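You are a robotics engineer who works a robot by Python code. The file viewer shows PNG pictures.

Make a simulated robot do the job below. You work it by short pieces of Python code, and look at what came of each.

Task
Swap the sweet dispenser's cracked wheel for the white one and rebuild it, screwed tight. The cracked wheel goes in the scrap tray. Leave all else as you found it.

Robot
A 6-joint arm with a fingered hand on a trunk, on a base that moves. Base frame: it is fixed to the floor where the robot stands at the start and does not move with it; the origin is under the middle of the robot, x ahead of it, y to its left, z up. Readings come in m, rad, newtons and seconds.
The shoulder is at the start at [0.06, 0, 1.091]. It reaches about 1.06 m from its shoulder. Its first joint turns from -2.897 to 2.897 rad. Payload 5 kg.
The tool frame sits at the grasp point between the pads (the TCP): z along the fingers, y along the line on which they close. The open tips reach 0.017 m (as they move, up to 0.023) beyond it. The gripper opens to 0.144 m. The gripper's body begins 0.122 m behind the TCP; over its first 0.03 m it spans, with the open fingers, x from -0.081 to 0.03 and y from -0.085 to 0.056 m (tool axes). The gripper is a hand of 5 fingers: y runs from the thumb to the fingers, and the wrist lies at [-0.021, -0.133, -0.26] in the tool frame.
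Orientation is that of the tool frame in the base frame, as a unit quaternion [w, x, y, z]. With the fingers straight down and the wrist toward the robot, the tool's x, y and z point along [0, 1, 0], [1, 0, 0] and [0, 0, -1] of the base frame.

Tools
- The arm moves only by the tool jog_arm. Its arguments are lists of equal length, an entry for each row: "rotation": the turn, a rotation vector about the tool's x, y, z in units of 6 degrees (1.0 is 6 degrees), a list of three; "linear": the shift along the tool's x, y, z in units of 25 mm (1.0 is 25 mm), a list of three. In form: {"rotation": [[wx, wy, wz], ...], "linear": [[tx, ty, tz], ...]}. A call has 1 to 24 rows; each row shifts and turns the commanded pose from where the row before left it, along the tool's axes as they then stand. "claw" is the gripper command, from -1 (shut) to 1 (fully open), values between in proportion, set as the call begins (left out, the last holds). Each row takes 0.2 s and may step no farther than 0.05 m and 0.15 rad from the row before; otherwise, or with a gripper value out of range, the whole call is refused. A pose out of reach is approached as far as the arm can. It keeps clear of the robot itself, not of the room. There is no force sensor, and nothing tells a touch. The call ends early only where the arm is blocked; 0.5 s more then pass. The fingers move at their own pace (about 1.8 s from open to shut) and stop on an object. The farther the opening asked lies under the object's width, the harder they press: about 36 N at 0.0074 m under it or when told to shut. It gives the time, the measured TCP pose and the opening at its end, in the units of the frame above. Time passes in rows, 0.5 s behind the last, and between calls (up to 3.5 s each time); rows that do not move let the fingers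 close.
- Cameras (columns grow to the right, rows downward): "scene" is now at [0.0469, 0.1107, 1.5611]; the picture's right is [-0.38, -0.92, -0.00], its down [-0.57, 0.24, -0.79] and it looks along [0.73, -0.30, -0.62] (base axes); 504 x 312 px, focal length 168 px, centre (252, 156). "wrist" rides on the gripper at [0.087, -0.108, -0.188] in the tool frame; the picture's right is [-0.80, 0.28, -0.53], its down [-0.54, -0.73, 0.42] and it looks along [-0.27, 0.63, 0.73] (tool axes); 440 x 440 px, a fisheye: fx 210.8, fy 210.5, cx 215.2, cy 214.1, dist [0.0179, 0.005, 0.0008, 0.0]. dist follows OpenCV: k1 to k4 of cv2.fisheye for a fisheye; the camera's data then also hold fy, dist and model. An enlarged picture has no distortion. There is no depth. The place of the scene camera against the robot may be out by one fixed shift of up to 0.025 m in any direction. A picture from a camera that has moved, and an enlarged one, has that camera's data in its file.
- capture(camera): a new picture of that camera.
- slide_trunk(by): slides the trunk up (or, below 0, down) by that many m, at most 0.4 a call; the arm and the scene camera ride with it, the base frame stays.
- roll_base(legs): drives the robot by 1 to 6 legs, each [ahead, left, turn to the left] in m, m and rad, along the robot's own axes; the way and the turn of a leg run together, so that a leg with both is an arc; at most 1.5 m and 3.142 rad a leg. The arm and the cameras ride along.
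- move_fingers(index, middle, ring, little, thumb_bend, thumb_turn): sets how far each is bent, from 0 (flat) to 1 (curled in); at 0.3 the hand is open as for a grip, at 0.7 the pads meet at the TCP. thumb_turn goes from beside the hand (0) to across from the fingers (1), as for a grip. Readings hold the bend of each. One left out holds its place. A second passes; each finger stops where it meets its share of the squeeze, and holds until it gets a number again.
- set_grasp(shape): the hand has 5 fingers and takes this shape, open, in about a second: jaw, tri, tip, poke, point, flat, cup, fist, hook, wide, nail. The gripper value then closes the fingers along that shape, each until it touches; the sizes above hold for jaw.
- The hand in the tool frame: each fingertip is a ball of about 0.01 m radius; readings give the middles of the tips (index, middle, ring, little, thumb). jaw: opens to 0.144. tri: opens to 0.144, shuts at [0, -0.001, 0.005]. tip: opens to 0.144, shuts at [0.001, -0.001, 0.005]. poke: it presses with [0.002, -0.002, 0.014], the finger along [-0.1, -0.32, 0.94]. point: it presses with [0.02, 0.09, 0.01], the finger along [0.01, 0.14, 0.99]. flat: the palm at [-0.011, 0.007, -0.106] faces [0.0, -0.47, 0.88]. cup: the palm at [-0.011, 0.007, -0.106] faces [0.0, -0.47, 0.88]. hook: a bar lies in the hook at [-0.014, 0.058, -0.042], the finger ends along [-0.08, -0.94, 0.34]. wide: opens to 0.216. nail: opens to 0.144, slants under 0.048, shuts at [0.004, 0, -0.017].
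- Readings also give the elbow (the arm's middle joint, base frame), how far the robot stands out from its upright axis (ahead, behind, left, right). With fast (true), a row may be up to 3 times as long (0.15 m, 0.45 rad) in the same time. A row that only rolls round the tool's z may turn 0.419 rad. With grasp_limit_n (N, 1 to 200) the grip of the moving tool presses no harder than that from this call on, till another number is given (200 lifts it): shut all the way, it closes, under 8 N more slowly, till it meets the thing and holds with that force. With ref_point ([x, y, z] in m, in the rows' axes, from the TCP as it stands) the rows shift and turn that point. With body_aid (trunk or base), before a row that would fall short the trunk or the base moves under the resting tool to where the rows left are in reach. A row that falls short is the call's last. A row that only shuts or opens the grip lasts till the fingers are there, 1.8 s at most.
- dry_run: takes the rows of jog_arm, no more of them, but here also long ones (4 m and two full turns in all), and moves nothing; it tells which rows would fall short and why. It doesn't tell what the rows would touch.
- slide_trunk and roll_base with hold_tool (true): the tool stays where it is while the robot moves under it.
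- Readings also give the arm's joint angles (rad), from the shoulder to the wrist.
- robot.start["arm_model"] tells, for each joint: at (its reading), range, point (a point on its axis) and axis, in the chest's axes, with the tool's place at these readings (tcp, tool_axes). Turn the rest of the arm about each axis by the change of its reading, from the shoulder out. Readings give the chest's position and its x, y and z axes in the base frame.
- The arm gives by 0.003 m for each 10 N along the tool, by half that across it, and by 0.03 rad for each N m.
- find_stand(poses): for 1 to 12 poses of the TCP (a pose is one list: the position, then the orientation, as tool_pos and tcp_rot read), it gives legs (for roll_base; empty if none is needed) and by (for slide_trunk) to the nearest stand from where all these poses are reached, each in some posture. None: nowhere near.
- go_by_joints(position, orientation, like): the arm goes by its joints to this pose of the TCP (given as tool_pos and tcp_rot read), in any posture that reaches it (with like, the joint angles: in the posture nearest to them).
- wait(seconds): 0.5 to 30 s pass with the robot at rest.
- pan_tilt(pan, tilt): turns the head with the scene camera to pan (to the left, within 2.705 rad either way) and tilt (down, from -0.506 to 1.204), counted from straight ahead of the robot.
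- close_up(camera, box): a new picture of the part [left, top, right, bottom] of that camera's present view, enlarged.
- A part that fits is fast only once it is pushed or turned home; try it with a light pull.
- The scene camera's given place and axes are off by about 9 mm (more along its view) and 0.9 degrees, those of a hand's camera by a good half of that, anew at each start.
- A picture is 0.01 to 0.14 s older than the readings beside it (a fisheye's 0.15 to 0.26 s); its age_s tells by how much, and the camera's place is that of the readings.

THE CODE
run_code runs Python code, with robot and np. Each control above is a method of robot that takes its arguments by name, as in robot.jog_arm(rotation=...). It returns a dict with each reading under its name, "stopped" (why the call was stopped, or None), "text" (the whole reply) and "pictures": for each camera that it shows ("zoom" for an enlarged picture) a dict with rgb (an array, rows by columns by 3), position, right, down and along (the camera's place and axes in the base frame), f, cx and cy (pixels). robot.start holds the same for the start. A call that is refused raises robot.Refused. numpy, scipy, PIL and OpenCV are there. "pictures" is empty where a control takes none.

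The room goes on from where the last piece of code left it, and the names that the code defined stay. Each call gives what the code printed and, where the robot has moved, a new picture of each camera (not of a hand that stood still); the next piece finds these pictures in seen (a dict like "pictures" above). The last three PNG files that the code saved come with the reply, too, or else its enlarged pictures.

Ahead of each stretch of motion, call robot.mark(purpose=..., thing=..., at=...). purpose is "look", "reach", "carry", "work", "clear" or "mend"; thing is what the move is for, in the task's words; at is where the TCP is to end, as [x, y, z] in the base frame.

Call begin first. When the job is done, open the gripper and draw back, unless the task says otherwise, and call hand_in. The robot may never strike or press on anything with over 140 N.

Request:
begin()

```text
The code runs in /workdir/runs/start0.
t: 0.0
tool_pos: [0.198, -0.391, 1.3067]
tcp_rot: [0.0, 0.707, 0.708, 0.0]
width: 0.1436
shape: jaw
bend: [0.3, 0.3, 0.3, 0.3, 0.3, 0.97]
fingertips: [[0.0091, 0.0807, 0.0047], [-0.0162, 0.0816, 0.0058], [-0.0389, 0.0829, -0.0006], [-0.0611, 0.0802, -0.0258], [-0.0003, -0.0834, 0.003]]
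joint angles: [1.559, -0.058, 0.0, 1.426, -0.086, 2.14, -2.178]
elbow: [0.0605, -0.0201, 1.4455]
trunk travel left (down, up): [-0.5, 0.09]
robot x, y, heading: [-0.0014, 0.0024, 0.002]
stands out: [0.319, 0.319, 0.319, 0.481]
chest position: [-0.0, 0.0004, 1.0912]
chest axes: [[1.0, 0.0, 0.0002], [0.0, 1.0, 0.0005], [-0.0002, -0.0005, 1.0]]
head pan, tilt: [-0.391, 0.665]
at 0 s; pictures: scene, wrist
```

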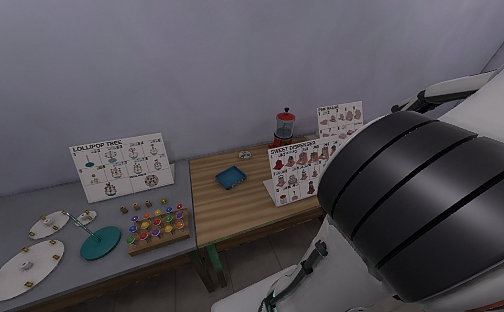

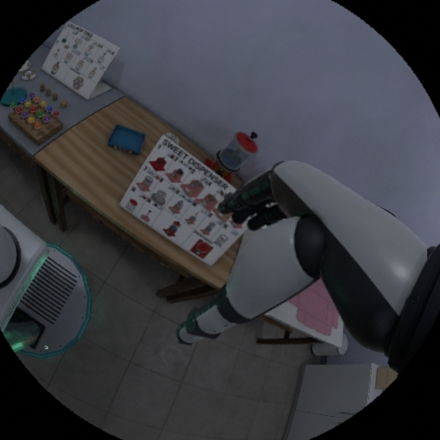

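```python
print(robot.start.keys())
print(robot.start['arm_model'])
for k,v in robot.start['pictures'].items():
    print(k,{a:b for a,b in v.items() if a!='rgb'})
from PIL import Image
def save(p,name,scale=1):
    im=Image.fromarray(np.asarray(p['rgb']).astype(np.uint8))
    if scale!=1: im=im.resize((int(im.width*scale),int(im.height*scale)),Image.LANCZOS)
    im.save(name)
r=robot.close_up(camera='scene',box=[255,130,345,215]); print(r['text']); z1=r['pictures']['zoom']; print({a:b for a,b in z1.items() if a!='rgb'}, z1['rgb'].shape)
save(z1,'a.png')
r=robot.close_up(camera='wrist',box=[115,130,255,270]); z2=r['pictures']['zoom'];save(z2,'b.png')
r=robot.close_up(camera='scene',box=[230,95,320,175]); z3=r['pictures']['zoom'];save(z3,'c.png')
```

```text
dict_keys(['stopped', 'text', 't', 'tool_pos', 'tcp_rot', 'width', 'shape', 'bend', 'fingertips', 'joint angles', 'elbow', 'trunk travel left (down, up)', 'robot x, y, heading', 'stands out', 'chest position', 'chest axes', 'head pan, tilt', 'pictures', 'arm_model'])
{'at': [1.5591, -0.05725, 0.0, 1.42524, -0.085, 2.13925, -2.17817], 'range': [[-2.86234, 2.86234], [-1.46608, 2.05949], [0.0, 0.0], [0.03491, 2.56563], [-2.86234, 2.86234], [-2.86234, 2.86234], [-3.00197, 3.00197]], 'point': [[0.0602, 0.0005, -0.1714], [0.0603, 0.0006, 0.0002], [0.0602, 0.0067, 0.1062], [0.0606, -0.0181, 0.3556], [0.062, -0.1387, 0.4205], [0.0652, -0.412, 0.4768], [0.1073, -0.412, 0.4209]], 'axis': [[-0.0002, -0.0005, -1.0], [0.9999, 0.0117, -0.0002], [0.0, 0.0, 0.0], [0.9999, 0.0117, -0.0002], [0.0115, -0.9793, 0.2019], [0.8687, -0.4946, 0.0288], [0.6018, -0.0008, -0.7986]], 'slides': [False, False, False, False, False, False, False], 'tcp': [0.1985, -0.3909, 0.2166], 'tool_axes': [[0.0004, 1.0, -0.0007], [1.0, -0.0004, 0.0], [0.0, -0.0007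, -1.0]]}
scene {'position': array([0.0469, 0.1107, 1.5611]), 'right': array([-3.810e-01, -9.246e-01, -6.000e-04]), 'down': array([-0.5698,  0.2353, -0.7874]), 'along': array([ 0.7281, -0.2997, -0.6164]), 'f': 167.8, 'cx': 252.0, 'cy': 156.0, 'age_s': 0.03}
wrist {'position': array([ 0.0909, -0.3055,  1.4949]), 'right': array([ 0.2828, -0.7963,  0.5346]), 'down': array([-0.7258, -0.5421, -0.4236]), 'along': array([ 0.6272, -0.2681, -0.7312]), 'f': 210.8, 'cx': 215.2, 'cy': 214.1, 'fy': 210.5, 'dist': array([0.0179, 0.005 , 0.0008, 0.    ]), 'model': 'fisheye', 'age_s': 0.233}
3.67 times; it has an f, cx and cy of its own
{'position': array([0.0469, 0.1107, 1.5611]), 'right': array([-3.810e-01, -9.246e-01, -6.000e-04]), 'down': array([-0.5698,  0.2353, -0.7874]), 'along': array([ 0.7281, -0.2997, -0.6164]), 'f': 615.9, 'cx': 75.8, 'cy': 95.4, 'age_s': 0.03} (312, 504, 3)
at 0 s; pictures: a.png, b.png, c.png
```

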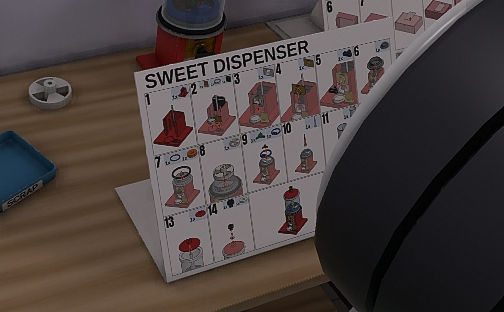

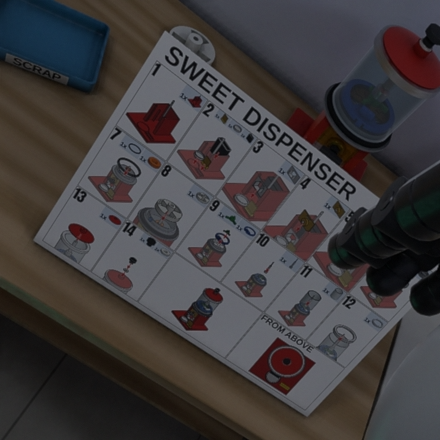

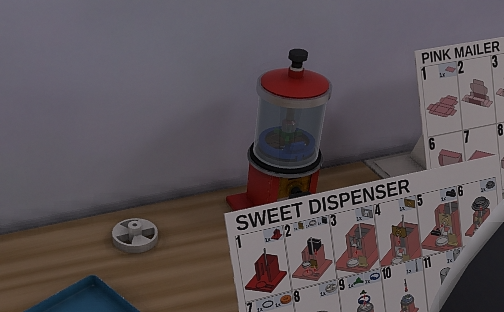

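```python
def cu(cam,box,name,scale=2,gain=1.0):
    r=robot.close_up(camera=cam,box=box); p=r['pictures']['zoom']
    q=dict(p); q['rgb']=np.clip(np.asarray(p['rgb']).astype(float)*gain,0,255)
    save(q,name,scale); print(r['text'])
    return p
cu('wrist',[125,160,198,233],'a.png',2,1.8)
cu('wrist',[170,180,243,253],'b.png',2,1.8)
cu('scene',[260,155,344,207],'c.png',2,1.5)
```

```text
5.46 times; it has an f, cx and cy of its own
5.87 times; it has an f, cx and cy of its own
6.00 times; it has an f, cx and cy of its own
at 0 s; pictures: a.png, b.png, c.png
```

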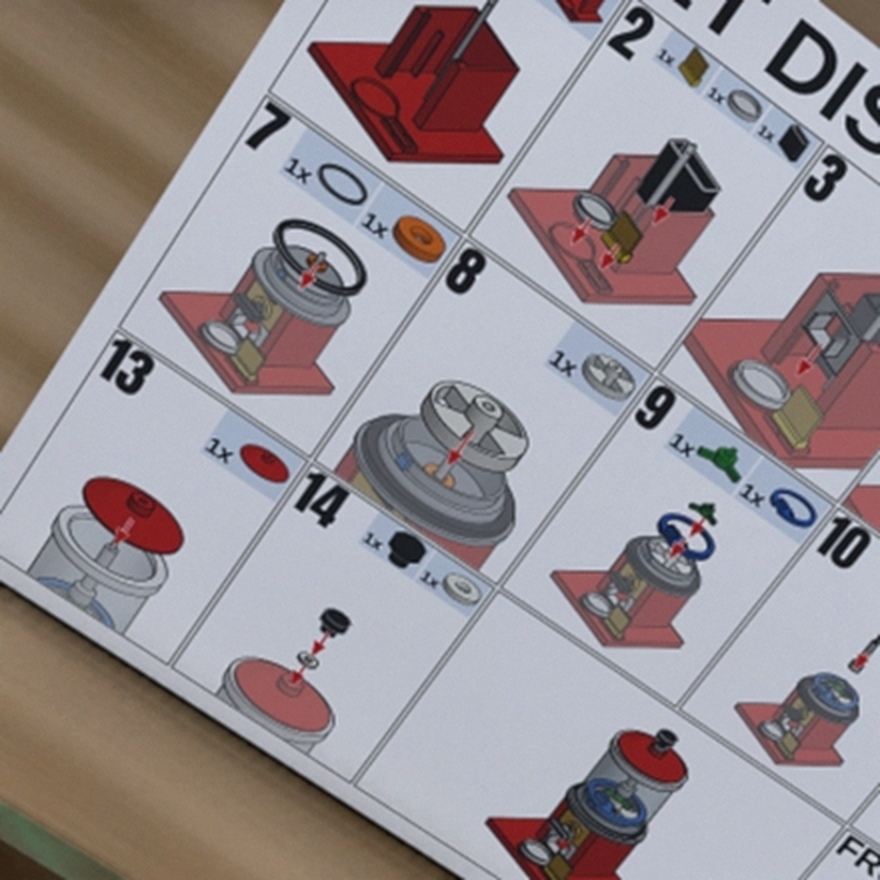

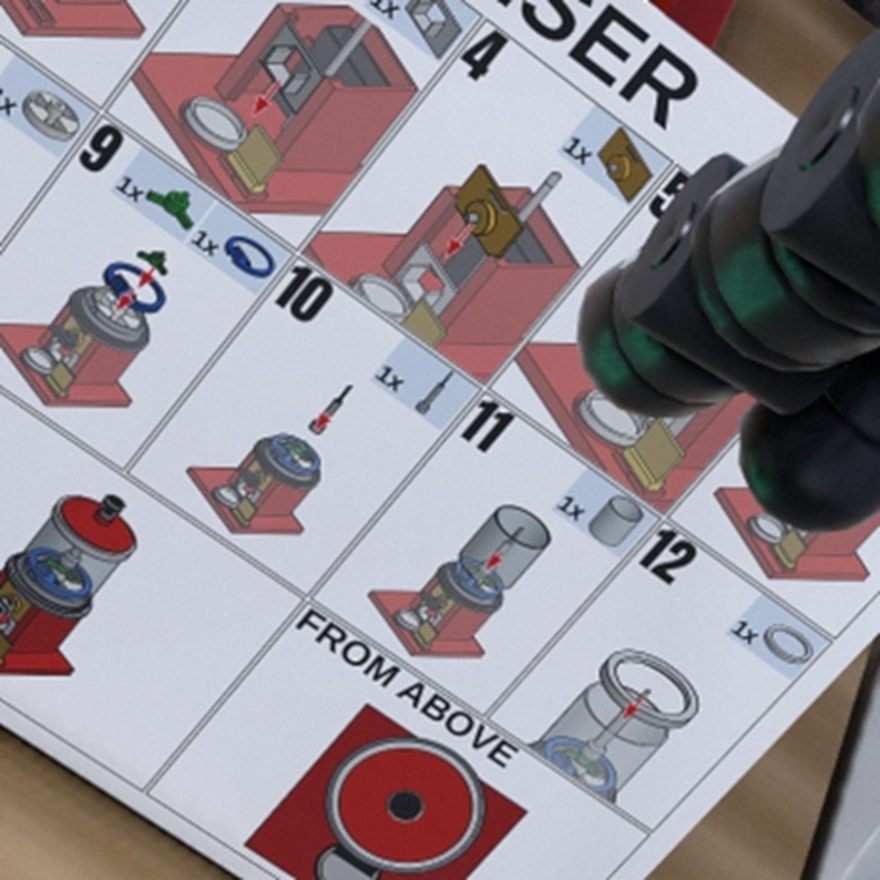

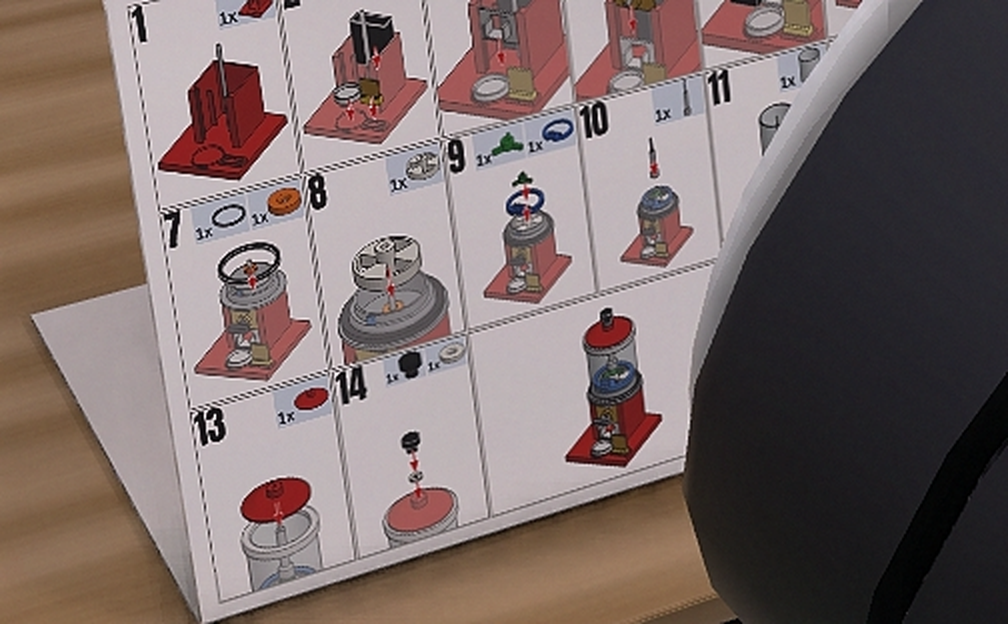

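```python
cu('scene',[243,100,327,152],'a.png',2,1.5)
cu('wrist',[195,118,268,191],'b.png',2,1.8)
cu('scene',[195,140,279,192],'c.png',2,1.5)
```

```text
6.00 times; it has an f, cx and cy of its own
5.36 times; it has an f, cx and cy of its own
6.00 times; it has an f, cx and cy of its own
at 0 s; pictures: a.png, b.png, c.png
```

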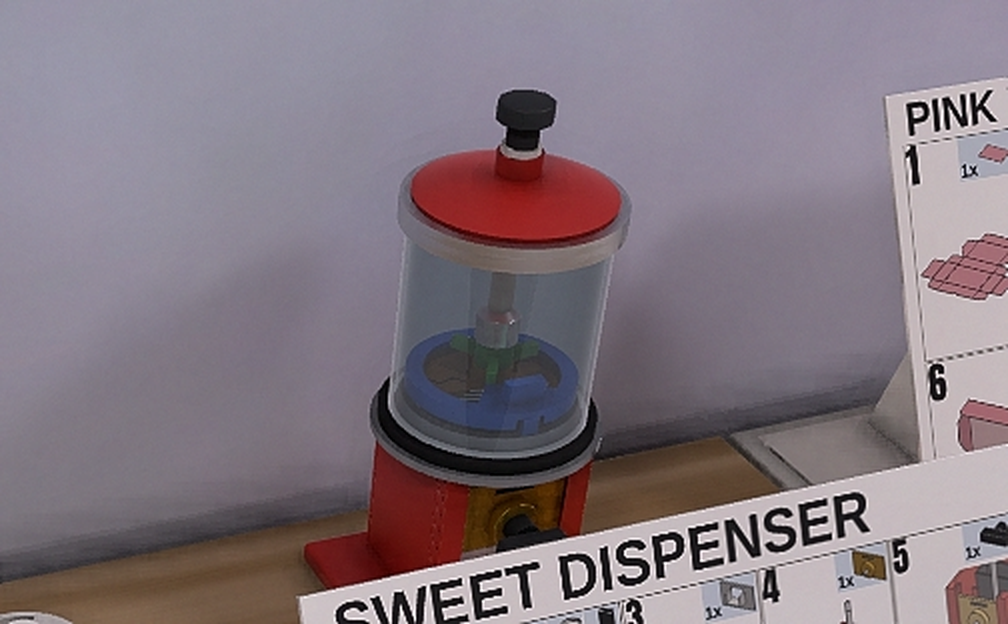

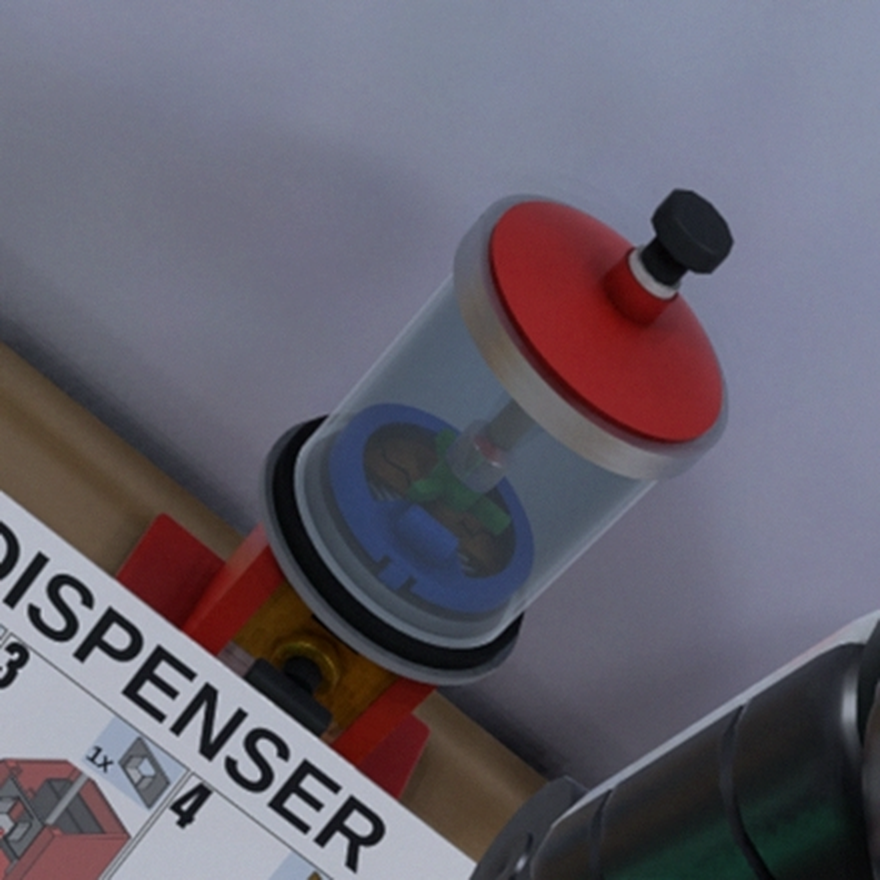

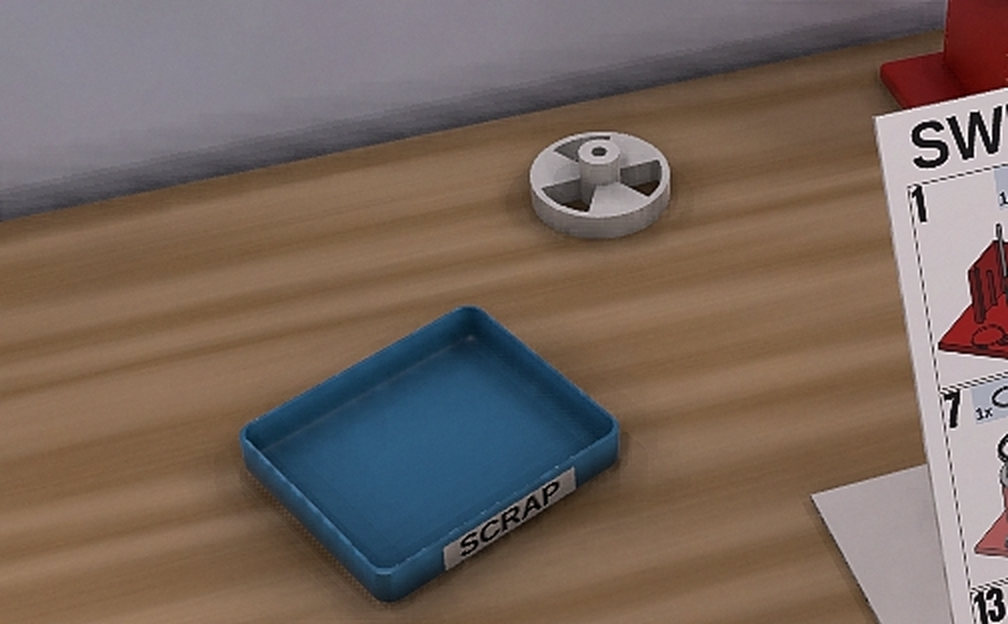

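```python
import cv2
from scipy.spatial.transform import Rotation as Rot
np.set_printoptions(precision=4,suppress=True,linewidth=160)
def ray(p,u,v):
    if p.get('model')=='fisheye':
        K=np.array([[p['f'],0,p['cx']],[0,p['fy'],p['cy']],[0,0,1]])
        x,y=cv2.fisheye.undistortPoints(np.array([[[u,v]]],float),K,np.array(p['dist'],float))[0,0]
    else:
        x=(u-p['cx'])/p['f']; y=(v-p['cy'])/p.get('fy',p['f'])
    d=np.array(p['right'])*x+np.array(p['down'])*y+np.array(p['along'])
    return np.array(p['position'],float), d/np.linalg.norm(d)
def proj(p,X):
    X=np.atleast_2d(X)-np.array(p['position'])
    c=np.stack([X@np.array(p['right']),X@np.array(p['down']),X@np.array(p['along'])],1)
    if p.get('model')=='fisheye':
        r=np.hypot(c[:,0],c[:,1]); th=np.arctan2(r,c[:,2]); k=p['dist']
        td=th*(1+k[0]*th**2+k[1]*th**4+k[2]*th**6+k[3]*th**8)
        return np.stack([p['cx']+p['f']*td*c[:,0]/r,p['cy']+p['fy']*td*c[:,1]/r],1)
    return np.stack([p['cx']+p['f']*c[:,0]/c[:,2],p['cy']+p.get('fy',p['f'])*c[:,1]/c[:,2]],1)
def tri(rays):
    A=np.zeros((3,3));b=np.zeros(3)
    for o,d in rays:
        M=np.eye(3)-np.outer(d,d);A+=M;b+=M@o
    X=np.linalg.solve(A,b)
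    return X,[float(np.linalg.norm(np.cross(X-o,d))) for o,d in rays]
def onz(p,u,v,z):
    o,d=ray(p,u,v); return o+d*(z-o[2])/d[2]
S1=robot.close_up(camera='scene',box=[243,100,327,152])['pictures']['zoom']
W1=robot.close_up(camera='wrist',box=[195,118,268,191])['pictures']['zoom']
S2=robot.close_up(camera='scene',box=[195,140,279,192])['pictures']['zoom']
print({a:b for a,b in W1.items() if a!='rgb'})
print('knob top',tri([ray(S1,527/2,101/2),ray(W1,697/2,228/2)]))
print('base corner',tri([ray(S1,305/2,545/2),ray(W1,163/2,514/2)]))
W2=cu('wrist',[100,105,200,205],'a.png',2,1.8)
W0=robot.start['pictures']['wrist'];S0=robot.start['pictures']['scene']
save(S0,'b.png',3);save(W0,'c.png',2.5)
```

```text
{'position': array([ 0.0909, -0.3055,  1.4949]), 'right': array([ 0.2828, -0.7963,  0.5346]), 'down': array([-0.7258, -0.5421, -0.4236]), 'along': array([ 0.6272, -0.2681, -0.7312]), 'f': 1128.9, 'cx': 123.2, 'cy': 564.3, 'age_s': 0.233}
knob top (array([ 0.8975, -0.4794,  1.1328]), [0.014013804120758566, 0.014013804120758555])
base corner (array([ 0.9584, -0.4017,  0.834 ]), [0.012801373176458256, 0.012801373176458075])
3.50 times; it has an f, cx and cy of its own
at 0 s; pictures: a.png, b.png, c.png
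```

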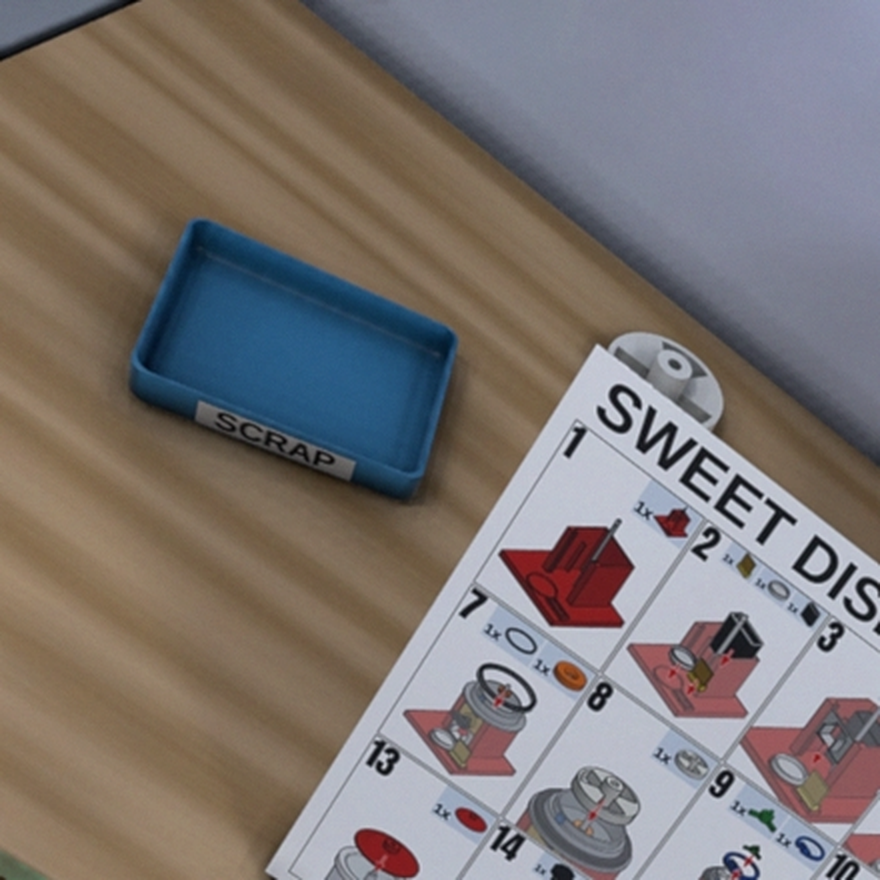

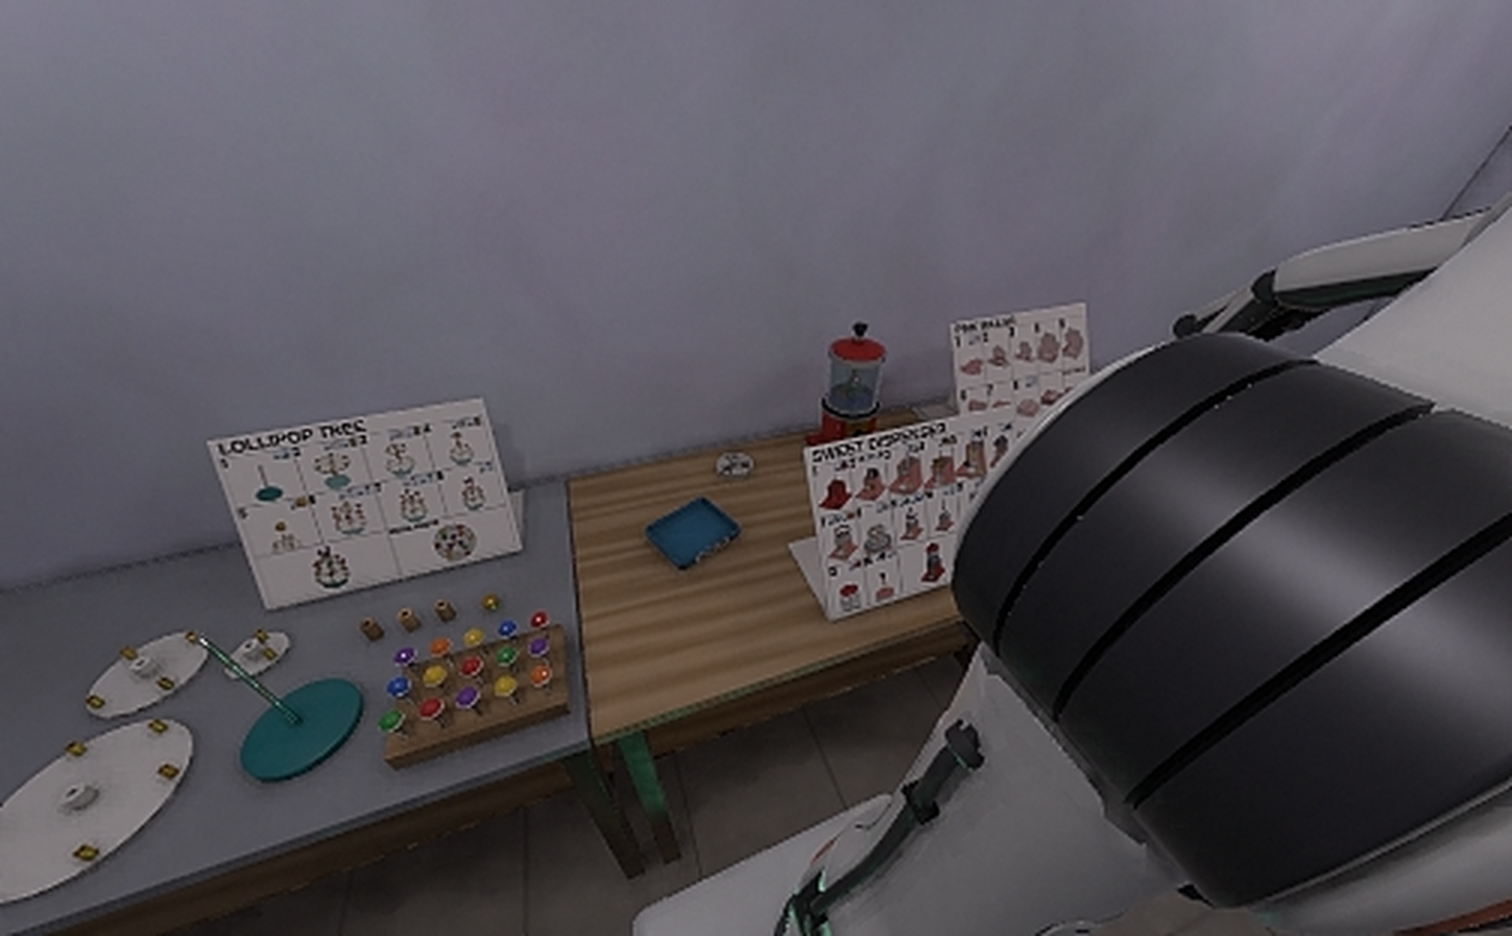

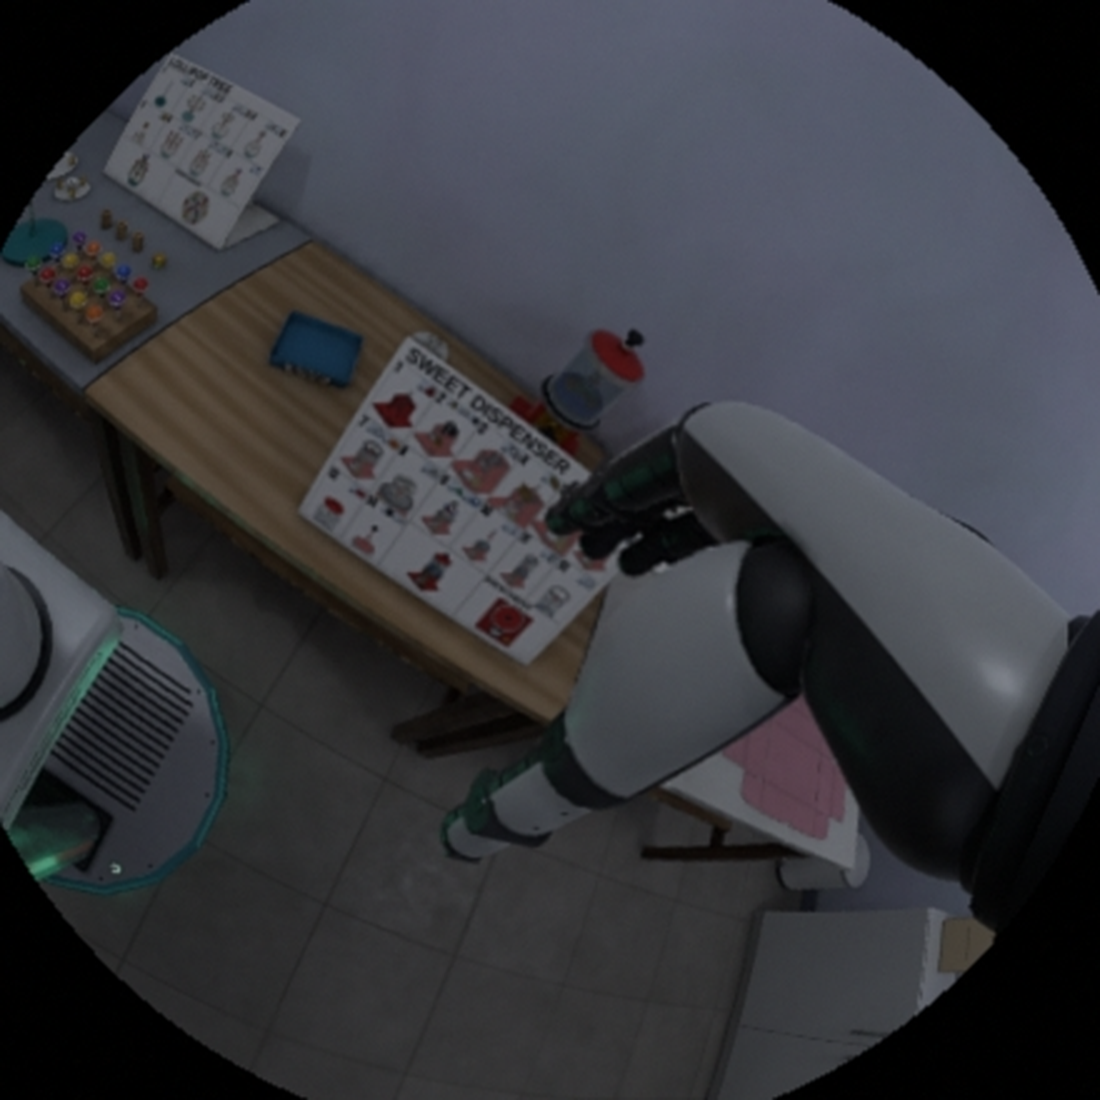

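```python
C={'tray back':((S2,466/2,308/2),(W2,458/2,328/2)),
'tray right':((S2,620/2,422/2),(W2,417/2,482/2)),
'tray front':((S2,385/2,572/2),(W2,132/2,362/2)),
'tray left':((S2,241/2,432/2),(W2,196/2,219/2)),
'hub':((S2,599/2,152/2),(W2,675/2,364/2)),
'card TL':((S2,874/2,117/2),(W2,598/2,344/2)),
'card BL':((S0,830/3,620/3),(W2,268/2,876/2)),
'tab LF':((S0,592/3,744/3),(W0,84/2.5,391/2.5)),
'tab LB':((S0,568/3,481/3),(W0,314/2.5,241/2.5)),
'knob':((S1,527/2,101/2),(W1,697/2,228/2)),
'basec':((S1,305/2,545/2),(W1,163/2,514/2)),
'lolli TR':((S0,483/3,399/3),(W0,299/2.5,122/2.5)),
'lolli BR':((S0,522/3,551/3),(W0,221/2.5,248/2.5)),
}
for k,(a,b) in C.items():
    X,e=tri([ray(*a),ray(*b)]); print(k,X,np.round(e,4))
for n,(u,v) in {'card BR':(528,663),'tab RF':(548,720),'tabRB':(607,455)}.items():
    print(n,onz(W0,u/2.5,v/2.5,0.83))
```

```text
tray back [ 0.8347 -0.0903  0.8382] [0.0113 0.0113]
tray right [ 0.7137 -0.1343  0.8416] [0.0151 0.0151]
tray front [0.6651 0.0008 0.8431] [0.0131 0.0131]
tray left [0.7819 0.042  0.84  ] [0.0142 0.0142]
hub [ 0.9183 -0.1983  0.8515] [0.0131 0.0131]
card TL [ 0.6132 -0.208   1.0785] [0.0127 0.0127]
card BL [ 0.4669 -0.2044  0.8189] [0.0125 0.0125]
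tab LF [0.4319 0.2052 0.7939] [0.0091 0.0091]
tab LB [1.0301 0.1706 0.8127] [0.0137 0.0137]
knob [ 0.8975 -0.4794  1.1328] [0.014 0.014]
basec [ 0.9584 -0.4017  0.834 ] [0.0128 0.0128]
lolli TR [0.9735 0.2672 1.0773] [0.0169 0.0169]
lolli BR [0.8427 0.2778 0.8144] [0.011 0.011]
card BR [ 0.4383 -0.6094  0.83  ]
tab RF [ 0.3701 -0.6715  0.83  ]
tabRB [ 0.9592 -0.6296  0.83  ]
at 0 s; pictures: none, as the robot has not moved
```

```python
AM=robot.start['arm_model']
Q0=np.array(AM['at']);PT=np.array(AM['point']);AX=np.array(AM['axis']);RNG=np.array(AM['range'])
TCP0=np.array(AM['tcp']);RT0=np.array(AM['tool_axes']).T
U,_,Vt=np.linalg.svd(RT0);RT0=U@Vt
IDX=[0,1,3,4,5,6]
def fk(q,full=False):
    R=np.eye(3);t=np.zeros(3);pts=[];axs=[]
    for i in IDX:
        a=AX[i]/np.linalg.norm(AX[i])
        pts.append(R@PT[i]+t);axs.append(R@a)
        Ri=Rot.from_rotvec(a*(q[i]-Q0[i])).as_matrix()
        t=R@(PT[i]-Ri@PT[i])+t;R=R@Ri
    p=R@TCP0+t;Rt=R@RT0
    return (p,Rt,np.array(pts),np.array(axs)) if full else (p,Rt)
def ik(p,R,q,it=60):
    q=np.array(q,float)
    for _ in range(it):
        pp,RR,pts,axs=fk(q,True)
        e=np.r_[p-pp,Rot.from_matrix(R@RR.T).as_rotvec()*0.3]
        if np.linalg.norm(e)<1e-5: break
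        J=np.array([np.r_[np.cross(a,pp-o),a*0.3] for o,a in zip(pts,axs)]).T
        dq=J.T@np.linalg.solve(J@J.T+1e-5*np.eye(6),e)
        dq*=min(1,0.25/np.abs(dq).max())
        q[IDX]+=dq;q=np.clip(q,RNG[:,0],RNG[:,1])
    return q,np.linalg.norm(e),np.linalg.svd(J)[1][-1] if 'J' in dir() or True and _>0 else 0
RD=np.array([[0,1,0],[1,0,0],[0,0,-1.]]).T
def Rz(d): return Rot.from_euler('z',d,degrees=True).as_matrix()
def Ryaw(d): return Rz(d)@RD
def sweep(chest,p,head=0,lo=-130,hi=140):
    out={}
    Rc=Rz(head)
    pl=Rc.T@(np.array(p)-chest)
    q=Q0.copy()
    for s in np.linspace(0,1,15)[1:]:
        q,e,sv=ik(TCP0*(1-s)+pl*s,Rz(-head*s)@RD,q)
    if e>1e-3: return None,None,q
    q0=q.copy();lim=[]
    for sg,L in((-1,lo),(1,hi)):
        q=q0.copy();last=0
        for y in np.arange(0,L+sg,sg*5)[1:]:
            q2,e,sv=ik(pl,Rc.T@Ryaw(y),q)
            if e>1e-3 or np.abs(q2-q).max()>0.5:break
            q=q2;last=y
        lim.append(last)
    return lim[0],lim[1],q0
for ch in [(0.08,-0.3,1.17),(0.08,-0.45,1.17),(0.15,-0.3,1.17),(0.2,-0.3,1.17),(0.08,-0.3,1.09)]:
    print(ch)
    for p in [(0.9,-0.48,1.125),(0.9,-0.48,1.25),(0.9,-0.48,0.96),(0.92,-0.2,0.85),(0.75,-0.05,0.85),(0.55,0.05,0.85),(0.75,-0.3,0.85)]:
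        print('  ',p,*sweep(np.array(ch),p))
```

```text
(0.08, -0.3, 1.17)
   (0.9, -0.48, 1.125) -85 40 [ 0.3119  0.6608  0.      1.1028  0.0305  0.9017 -0.6832]
   (0.9, -0.48, 1.25) -65 20 [ 0.312   0.696   0.      0.7407 -0.1483  1.2859 -0.7083]
   (0.9, -0.48, 0.96) -100 55 [ 0.3118  0.8028  0.      1.2817  0.2815  0.5451 -0.7696]
   (0.92, -0.2, 0.85) -75 75 [-0.1204  0.9532  0.      1.3129 -0.3734  0.2815  0.3201]
   (0.75, -0.05, 0.85) -125 15 [-0.4467  0.6876  0.      1.8237 -1.5257  0.3059  1.733 ]
   (0.55, 0.05, 0.85) -130 30 [-0.8708  0.5159  0.      2.1565 -1.6798  0.5542  2.152 ]
   (0.75, -0.3, 0.85) 0 0 [ 0.0461  0.596   0.      2.0015  2.8399  0.1213 -2.9385]
(0.08, -0.45, 1.17)
   (0.9, -0.48, 1.125) -85 60 [ 0.0828  0.5611  0.      1.2597 -0.1251  0.7883 -0.3333]
   (0.9, -0.48, 1.25) -65 40 [ 0.0829  0.5597  0.      0.9573 -0.2531  1.1504 -0.4131]
   (0.9, -0.48, 0.96) -95 75 [ 0.0827  0.7205  0.      1.4242  0.0401  0.4117 -0.3051]
   (0.92, -0.2, 0.85) -50 70 [-0.3393  1.0497  0.      1.1283 -0.6592  0.4604  0.6656]
   (0.75, -0.05, 0.85) -75 25 [-0.6709  0.8501  0.      1.5105 -1.1584  0.5244  1.4084]
   (0.55, 0.05, 0.85) -105 45 [-1.0466  0.7334  0.      1.735  -1.2917  0.723   1.7738]
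   (0.75, -0.3, 0.85) -130 5 [-0.2628  0.6244  0.      1.9461 -1.9727  0.1929  2.0925]
(0.15, -0.3, 1.17)
   (0.9, -0.48, 1.125) -115 70 [ 0.3482  0.4496  0.      1.4279  0.1311  0.7853 -0.7516]
   (0.9, -0.48, 1.25) -95 50 [ 0.3483  0.4239  0.      1.1601 -0.0495  1.1208 -0.7349]
   (0.9, -0.48, 0.96) -130 85 [ 0.3481  0.6274  0.      1.5827  0.4861  0.4341 -0.9546]
   (0.92, -0.2, 0.85) -105 0 [-0.1348  0.7929  0.      1.6206 -0.7868  0.1363  0.8233]
   (0.75, -0.05, 0.85) -130 15 [-0.5115  0.5772  0.      2.0374 -1.8352  0.351   2.0883]
   (0.55, 0.05, 0.85) -130 35 [-1.0093  0.4504  0.      2.2842 -1.6877  0.6202  2.2668]
   (0.75, -0.3, 0.85) None None [ 0.0541  0.4809  0.      2.225   2.8623  0.2443 -3.002 ]
(0.2, -0.3, 1.17)
   (0.9, -0.48, 1.125) -130 90 [ 0.3796  0.3177  0.      1.6154  0.1961  0.7363 -0.8157]
   (0.9, -0.48, 1.25) -115 70 [ 0.3797  0.2734  0.      1.3684  0.0008  1.0639 -0.7738]
   (0.9, -0.48, 0.96) -130 100 [ 0.3795  0.5169  0.      1.7651  0.6518  0.3863 -1.1266]
   (0.92, -0.2, 0.85) -130 130 [-0.1474  0.6951  0.      1.8095 -1.6389  0.1018  1.7065]
   (0.75, -0.05, 0.85) -130 15 [-0.5694  0.5065  0.      2.175  -1.9708  0.4003  2.259 ]
   (0.55, 0.05, 0.85) -130 35 [-1.126   0.4135  0.      2.3565 -1.6544  0.6693  2.3257]
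   (0.75, -0.3, 0.85) None None [ 0.0617  0.4037  0.      2.3748  2.8623  0.3273 -3.002 ]
(0.08, -0.3, 1.09)
   (0.9, -0.48, 1.125) -75 30 [ 0.312   0.6606  0.      0.9087 -0.0787  1.1277 -0.6897]
   (0.9, -0.48, 1.25) None None [ 0.3121  0.9415  0.      0.1141 -0.3521  1.7576 -0.8066]
   (0.9, -0.48, 0.96) -95 50 [ 0.3119  0.7147  0.      1.2251  0.1499  0.7028 -0.7086]
   (0.92, -0.2, 0.85) -75 75 [-0.1203  0.8239  0.      1.325  -0.3115  0.4131  0.1865]
   (0.75, -0.05, 0.85) -125 15 [-0.4466  0.5303  0.      1.8346 -1.0773  0.3664  1.2343]
   (0.55, 0.05, 0.85) -130 35 [-0.8708  0.3231  0.      2.1682 -1.3609  0.5964  1.7664]
   (0.75, -0.3, 0.85) 0 0 [ 0.046   0.4223  0.      2.0123  0.408   0.078  -0.4826]
at 0 s; pictures: none, as the robot has not moved
```

```python
Wb=cu('wrist',[0,130,230,360],'a.png',2,2.2)
Sb=cu('scene',[170,190,370,312],'b.png',2,2.0)
for z in (0.1,0.2,0.3,0.4):
    print(z,[onz(W0,u/2.5,v/2.5,z)[:2] for u,v in [(135,610),(228,760),(190,850),(100,892)]])
```

```text
0.74 times; it has an f, cx and cy of its own
2.52 times; it has an f, cx and cy of its own
0.1 [array([0.3356, 0.1114]), array([ 0.147 , -0.2874]), array([-0.0974, -0.3024]), array([-0.3047, -0.1558])]
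0.2 [array([0.3181, 0.0815]), array([ 0.143 , -0.2887]), array([-0.0839, -0.3026]), array([-0.2763, -0.1665])]
0.3 [array([0.3005, 0.0517]), array([ 0.1389, -0.29  ]), array([-0.0704, -0.3029]), array([-0.2479, -0.1772])]
0.4 [array([0.283 , 0.0218]), array([ 0.1349, -0.2913]), array([-0.0569, -0.3031]), array([-0.2196, -0.188 ])]
at 0 s; pictures: a.png, b.png
```

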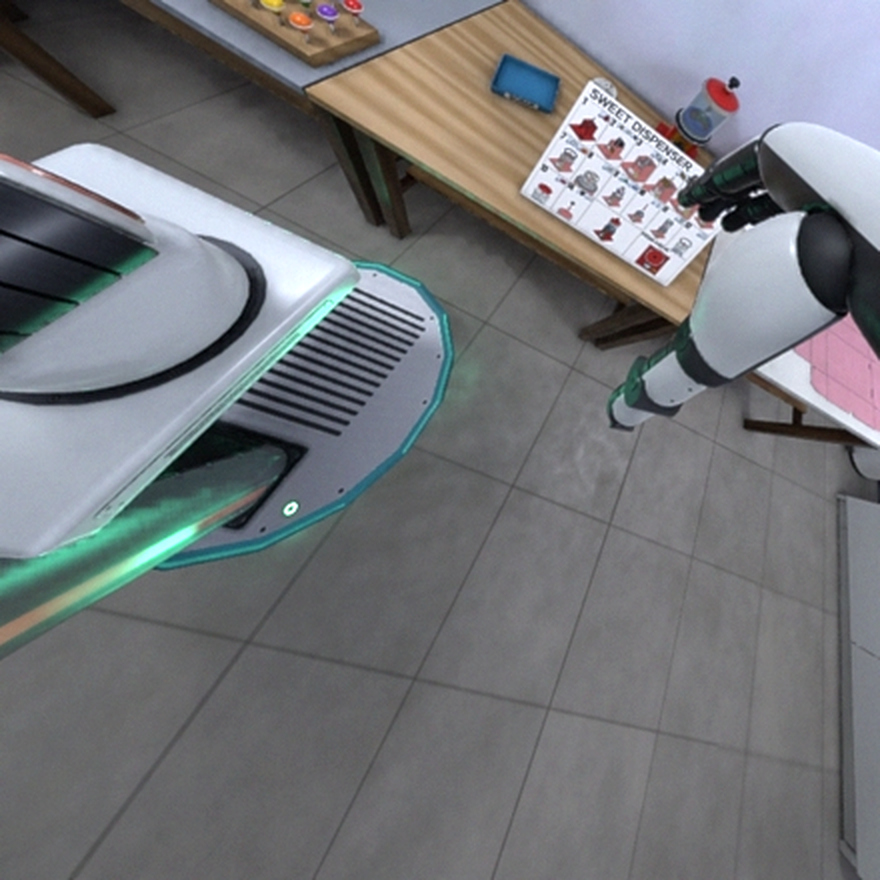

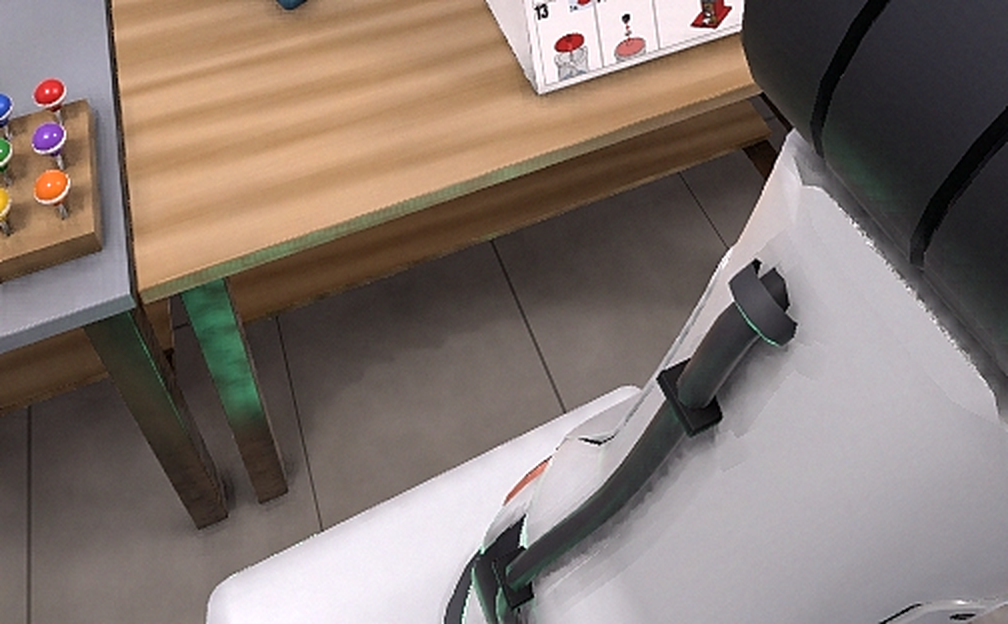

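```python
print('carriage FR',tri([ray(Sb,632/2,388/2),ray(Wb,356/2,268/2)]))
print('carriage FL',tri([ray(Sb,218/2,585/2),ray(Wb,85/2,145/2)]))
print('leg L foot',onz(Sb,262/2,502/2,0),onz(Sb,287/2,492/2,0),onz(Wb,398/2,237/2,0))
Wc=cu('wrist',[130,230,250,350],'a.png',2,3.0)
Wd=cu('wrist',[20,130,140,250],'b.png',2,3.0)
```

```text
carriage FR (array([ 0.1885, -0.1155,  0.9011]), [0.009583435112007323, 0.009583435112007273])
carriage FL (array([0.1888, 0.169 , 0.9114]), [0.012696650619573528, 0.012696650619573513])
leg L foot [0.4879 0.1744 0.    ] [0.4854 0.1365 0.    ] [0.4649 0.1481 0.    ]
2.91 times; it has an f, cx and cy of its own
2.06 times; it has an f, cx and cy of its own
at 0 s; pictures: a.png, b.png
```

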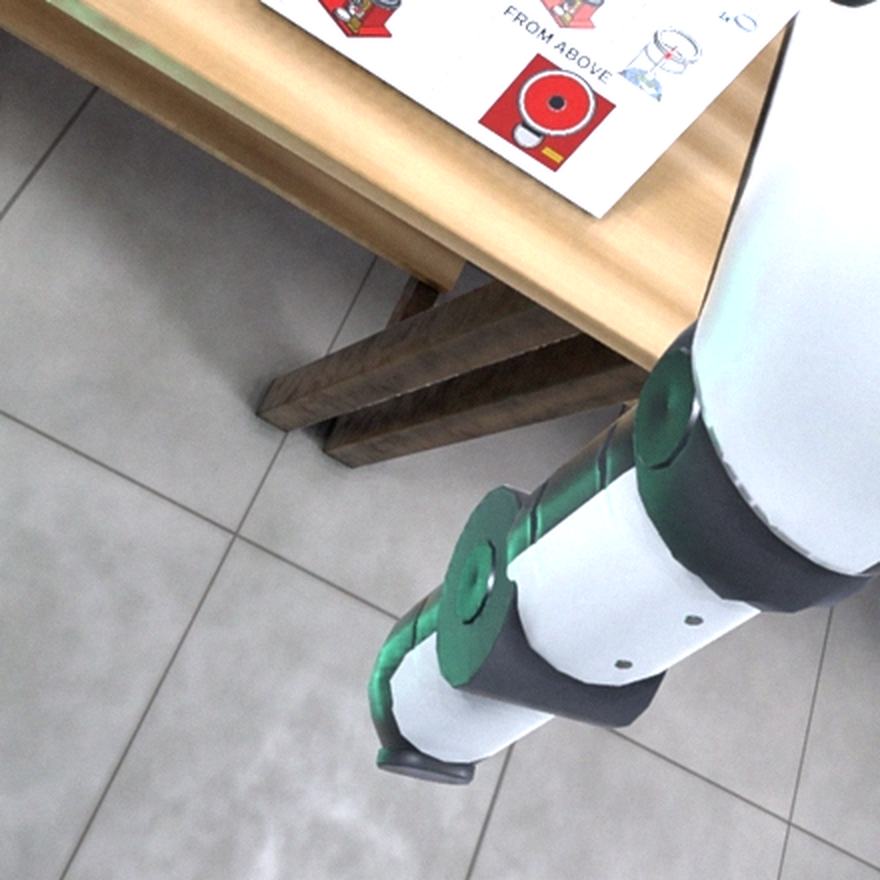

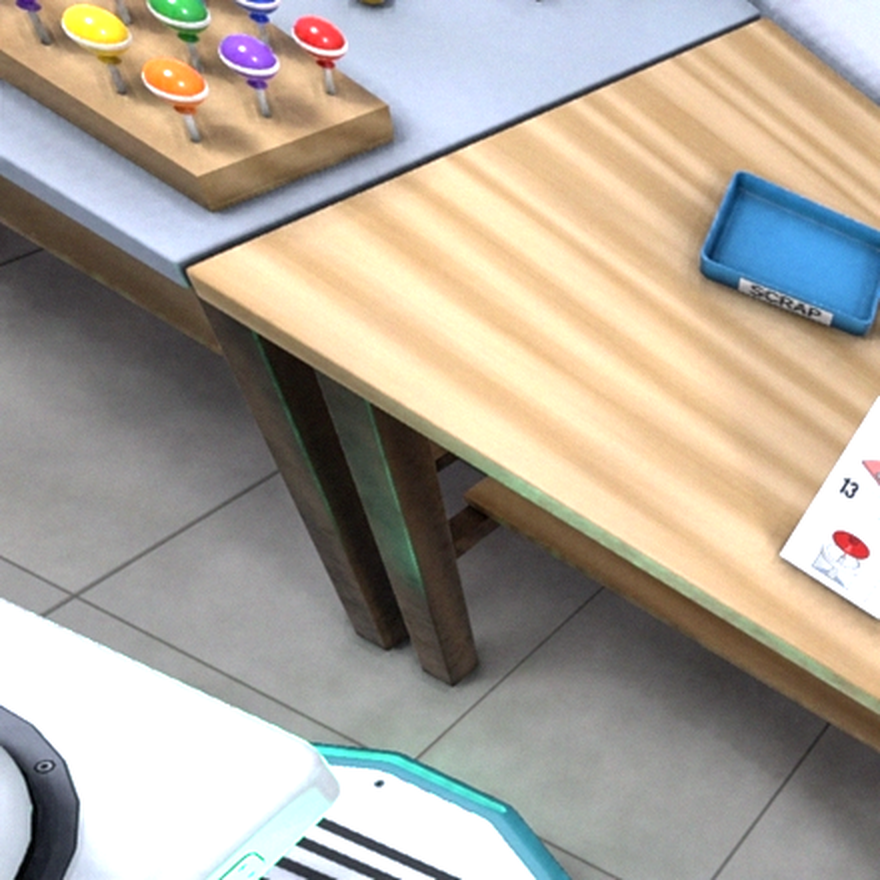

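```python
print('leg R foot',onz(Wc,258/2,412/2,0),onz(Wc,285/2,430/2,0),onz(Wc,272/2,382/2,0))
print('leg L foot',onz(Wd,452/2,685/2,0),onz(Wd,479/2,662/2,0))
for z in (0.15,0.2,0.25,0.3):
    print(z,'shelf',onz(Wd,465/2,497/2,z),onz(Wc,447/2,292/2,z),onz(Sb,280/2,315/2,z),onz(Sb,760/2,140/2,z))
for z in (0.81,0.82,0.83):
    print(z,'front edge',onz(Wd,188/2,270/2,z),onz(Wc,655/2,352/2,z),onz(Sb,142/2,288/2,z), 'back',onz(Wd,762/2,20/2,z),onz(W1,1/2,345/2,z),onz(W1,550/2,775/2,z),onz(S1,720/2,438/2,z))
for ch in [(0.15,-0.25,1.17),(0.15,-0.25,1.09),(0.15,-0.25,1.0),(0.17,-0.27,1.09),(0.15,-0.35,1.09)]:
    print(ch)
    for p in [(0.9,-0.48,1.125),(0.9,-0.48,1.25),(0.9,-0.48,0.96),(0.92,-0.2,0.85),(0.92,-0.0,0.85),(0.75,-0.05,0.85),(0.55,0.05,0.85),(0.8,-0.28,0.85)]:
        print('  ',p,*sweep(np.array(ch),p))
```

```text
leg R foot [ 0.4315 -0.6595  0.    ] [ 0.4271 -0.6973  0.    ] [ 0.4668 -0.6591  0.    ]
leg L foot [0.4621 0.1356 0.    ] [0.5052 0.1329 0.    ]
0.15 shelf [0.6447 0.2507 0.15  ] [ 0.6013 -0.7654  0.15  ] [0.6678 0.0823 0.15  ] [ 0.6256 -0.8239  0.15  ]
0.2 shelf [0.6241 0.23   0.2   ] [ 0.5823 -0.7483  0.2   ] [0.6458 0.0833 0.2   ] [ 0.6051 -0.7908  0.2   ]
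0.25 shelf [0.6035 0.2093 0.25  ] [ 0.5633 -0.7312  0.25  ] [0.6238 0.0843 0.25  ] [ 0.5846 -0.7577  0.25  ]
0.3 shelf [0.5829 0.1886 0.3   ] [ 0.5444 -0.7141  0.3   ] [0.6018 0.0853 0.3   ] [ 0.5641 -0.7245  0.3   ]
0.81 front edge [0.4157 0.1898 0.81  ] [ 0.3814 -0.6854  0.81  ] [0.4437 0.1992 0.81  ] back [1.0044 0.1646 0.81  ] [ 0.9955 -0.2985  0.81  ] [ 0.9905 -0.6408  0.81  ] [ 1.0175 -0.7591  0.81  ]
0.82 front edge [0.411  0.1826 0.82  ] [ 0.3772 -0.6798  0.82  ] [0.4384 0.198  0.82  ] back [0.991  0.1578 0.82  ] [ 0.9823 -0.2986  0.82  ] [ 0.9774 -0.6359  0.82  ] [ 1.0046 -0.7475  0.82  ]
0.83 front edge [0.4062 0.1753 0.83  ] [ 0.373  -0.6743  0.83  ] [0.4331 0.1969 0.83  ] back [0.9777 0.1509 0.83  ] [ 0.9691 -0.2987  0.83  ] [ 0.9643 -0.631   0.83  ] [ 0.9916 -0.7359  0.83  ]
(0.15, -0.25, 1.17)
   (0.9, -0.48, 1.125) -115 60 [ 0.4253  0.5059  0.      1.3442  0.1619  0.8463 -0.861 ]
   (0.9, -0.48, 1.25) -95 40 [ 0.4254  0.491   0.      1.0618 -0.0255  1.1829 -0.8337]
   (0.9, -0.48, 0.96) -125 70 [ 0.4252  0.6745  0.      1.5032  0.498   0.5068 -1.056 ]
   (0.92, -0.2, 0.85) 0 0 [-0.0489  0.7835  0.      1.6388 -0.3978  0.0916  0.3903]
   (0.92, -0.0, 0.85) -80 100 [-0.3769  0.8767  0.      1.4594 -0.9522  0.3405  1.0653]
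   (0.75, -0.05, 0.85) -130 10 [-0.4131  0.54    0.      2.1099 -2.0736  0.3098  2.2685]
   (0.55, 0.05, 0.85) -130 30 [-0.9323  0.3878  0.      2.407  -1.8581  0.5904  2.3979]
   (0.8, -0.28, 0.85) 0 120 [ 0.1134  0.5662  0.      2.0593  2.6024  0.1663 -2.7804]
(0.15, -0.25, 1.09)
   (0.9, -0.48, 1.125) -100 45 [ 0.4253  0.4821  0.      1.1845  0.0407  1.0518 -0.8348]
   (0.9, -0.48, 1.25) -75 20 [ 0.4254  0.573   0.      0.7361 -0.16    1.4736 -0.8606]
   (0.9, -0.48, 0.96) -125 70 [ 0.4252  0.575   0.      1.4518  0.313   0.657  -0.9311]
   (0.92, -0.2, 0.85) -115 105 [-0.0488  0.6391  0.      1.6498 -0.2006  0.2418  0.1155]
   (0.92, -0.0, 0.85) -80 100 [-0.3769  0.7416  0.      1.4708 -0.7411  0.4466  0.7855]
   (0.75, -0.05, 0.85) -130 15 [-0.4131  0.3535  0.      2.1213 -1.3986  0.2905  1.5819]
   (0.55, 0.05, 0.85) -130 35 [-0.9323  0.1495  0.      2.4205 -1.4634  0.6075  1.9361]
   (0.8, -0.28, 0.85) 0 115 [ 0.1134  0.386   0.      2.0704  0.9945  0.093  -1.1299]
(0.15, -0.25, 1.0)
   (0.9, -0.48, 1.125) -85 30 [ 0.4254  0.5228  0.      0.903  -0.096   1.3327 -0.8431]
   (0.9, -0.48, 1.25) None None [ 0.4263  0.7656  0.      0.201  -0.3403  1.8767 -0.9322]
   (0.9, -0.48, 0.96) -115 60 [ 0.4253  0.5031  0.      1.336   0.1539  0.8583 -0.8584]
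   (0.92, -0.2, 0.85) -110 100 [-0.0487  0.5081  0.      1.6095 -0.1893  0.4393  0.0006]
   (0.92, -0.0, 0.85) -75 95 [-0.3768  0.6217  0.      1.4286 -0.6126  0.6091  0.5524]
   (0.75, -0.05, 0.85) -130 140 [-0.413   0.1811  0.      2.0791 -0.8454  0.4243  0.9336]
   (0.55, 0.05, 0.85) -130 140 [-0.9323 -0.0675  0.      2.3714 -1.1329  0.7452  1.4605]
   (0.8, -0.28, 0.85) -130 115 [ 0.1133  0.2193  0.      2.029   0.1946  0.2999 -0.4271]
(0.17, -0.27, 1.09)
   (0.9, -0.48, 1.125) -110 60 [ 0.4083  0.3961  0.      1.3092  0.055   1.0013 -0.8144]
   (0.9, -0.48, 1.25) -85 30 [ 0.4084  0.4525  0.      0.9206 -0.1329  1.3903 -0.8305]
   (0.9, -0.48, 0.96) -130 80 [ 0.4082  0.5036  0.      1.5634  0.3434  0.6072 -0.9284]
   (0.92, -0.2, 0.85) -120 115 [-0.0863  0.5969  0.      1.7222 -0.3367  0.2143  0.2939]
   (0.92, -0.0, 0.85) -80 105 [-0.4195  0.7151  0.      1.5174 -0.8123  0.4524  0.8872]
   (0.75, -0.05, 0.85) -130 20 [-0.4738  0.334   0.      2.1517 -1.4303  0.3296  1.6441]
   (0.55, 0.05, 0.85) -130 35 [-1.012   0.1608  0.      2.4049 -1.4237  0.6574  1.9387]
   (0.8, -0.28, 0.85) 0 120 [ 0.0732  0.3411  0.      2.1408  1.2299  0.0541 -1.3147]
(0.15, -0.35, 1.09)
   (0.9, -0.48, 1.125) -105 65 [ 0.2667  0.3724  0.      1.3426 -0.029   0.945  -0.6186]
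   (0.9, -0.48, 1.25) -75 35 [ 0.2668  0.4219  0.      0.9654 -0.1989  1.3352 -0.6659]
   (0.9, -0.48, 0.96) -125 85 [ 0.2666  0.4835  0.      1.5941  0.2286  0.5349 -0.68  ]
   (0.92, -0.2, 0.85) -100 105 [-0.2188  0.6701  0.      1.5959 -0.5828  0.3161  0.5838]
   (0.92, -0.0, 0.85) -55 90 [-0.5175  0.8581  0.      1.2637 -0.7886  0.6119  0.8342]
   (0.75, -0.05, 0.85) -130 20 [-0.6002  0.4545  0.      1.96   -1.2445  0.4451  1.4897]
   (0.55, 0.05, 0.85) -130 40 [-1.0711  0.3267  0.      2.1626 -1.3091  0.728   1.816 ]
   (0.8, -0.28, 0.85) -130 0 [-0.1051  0.385   0.      2.0719 -1.012   0.0867  1.0517]
at 0 s; pictures: none, as the robot has not moved
```

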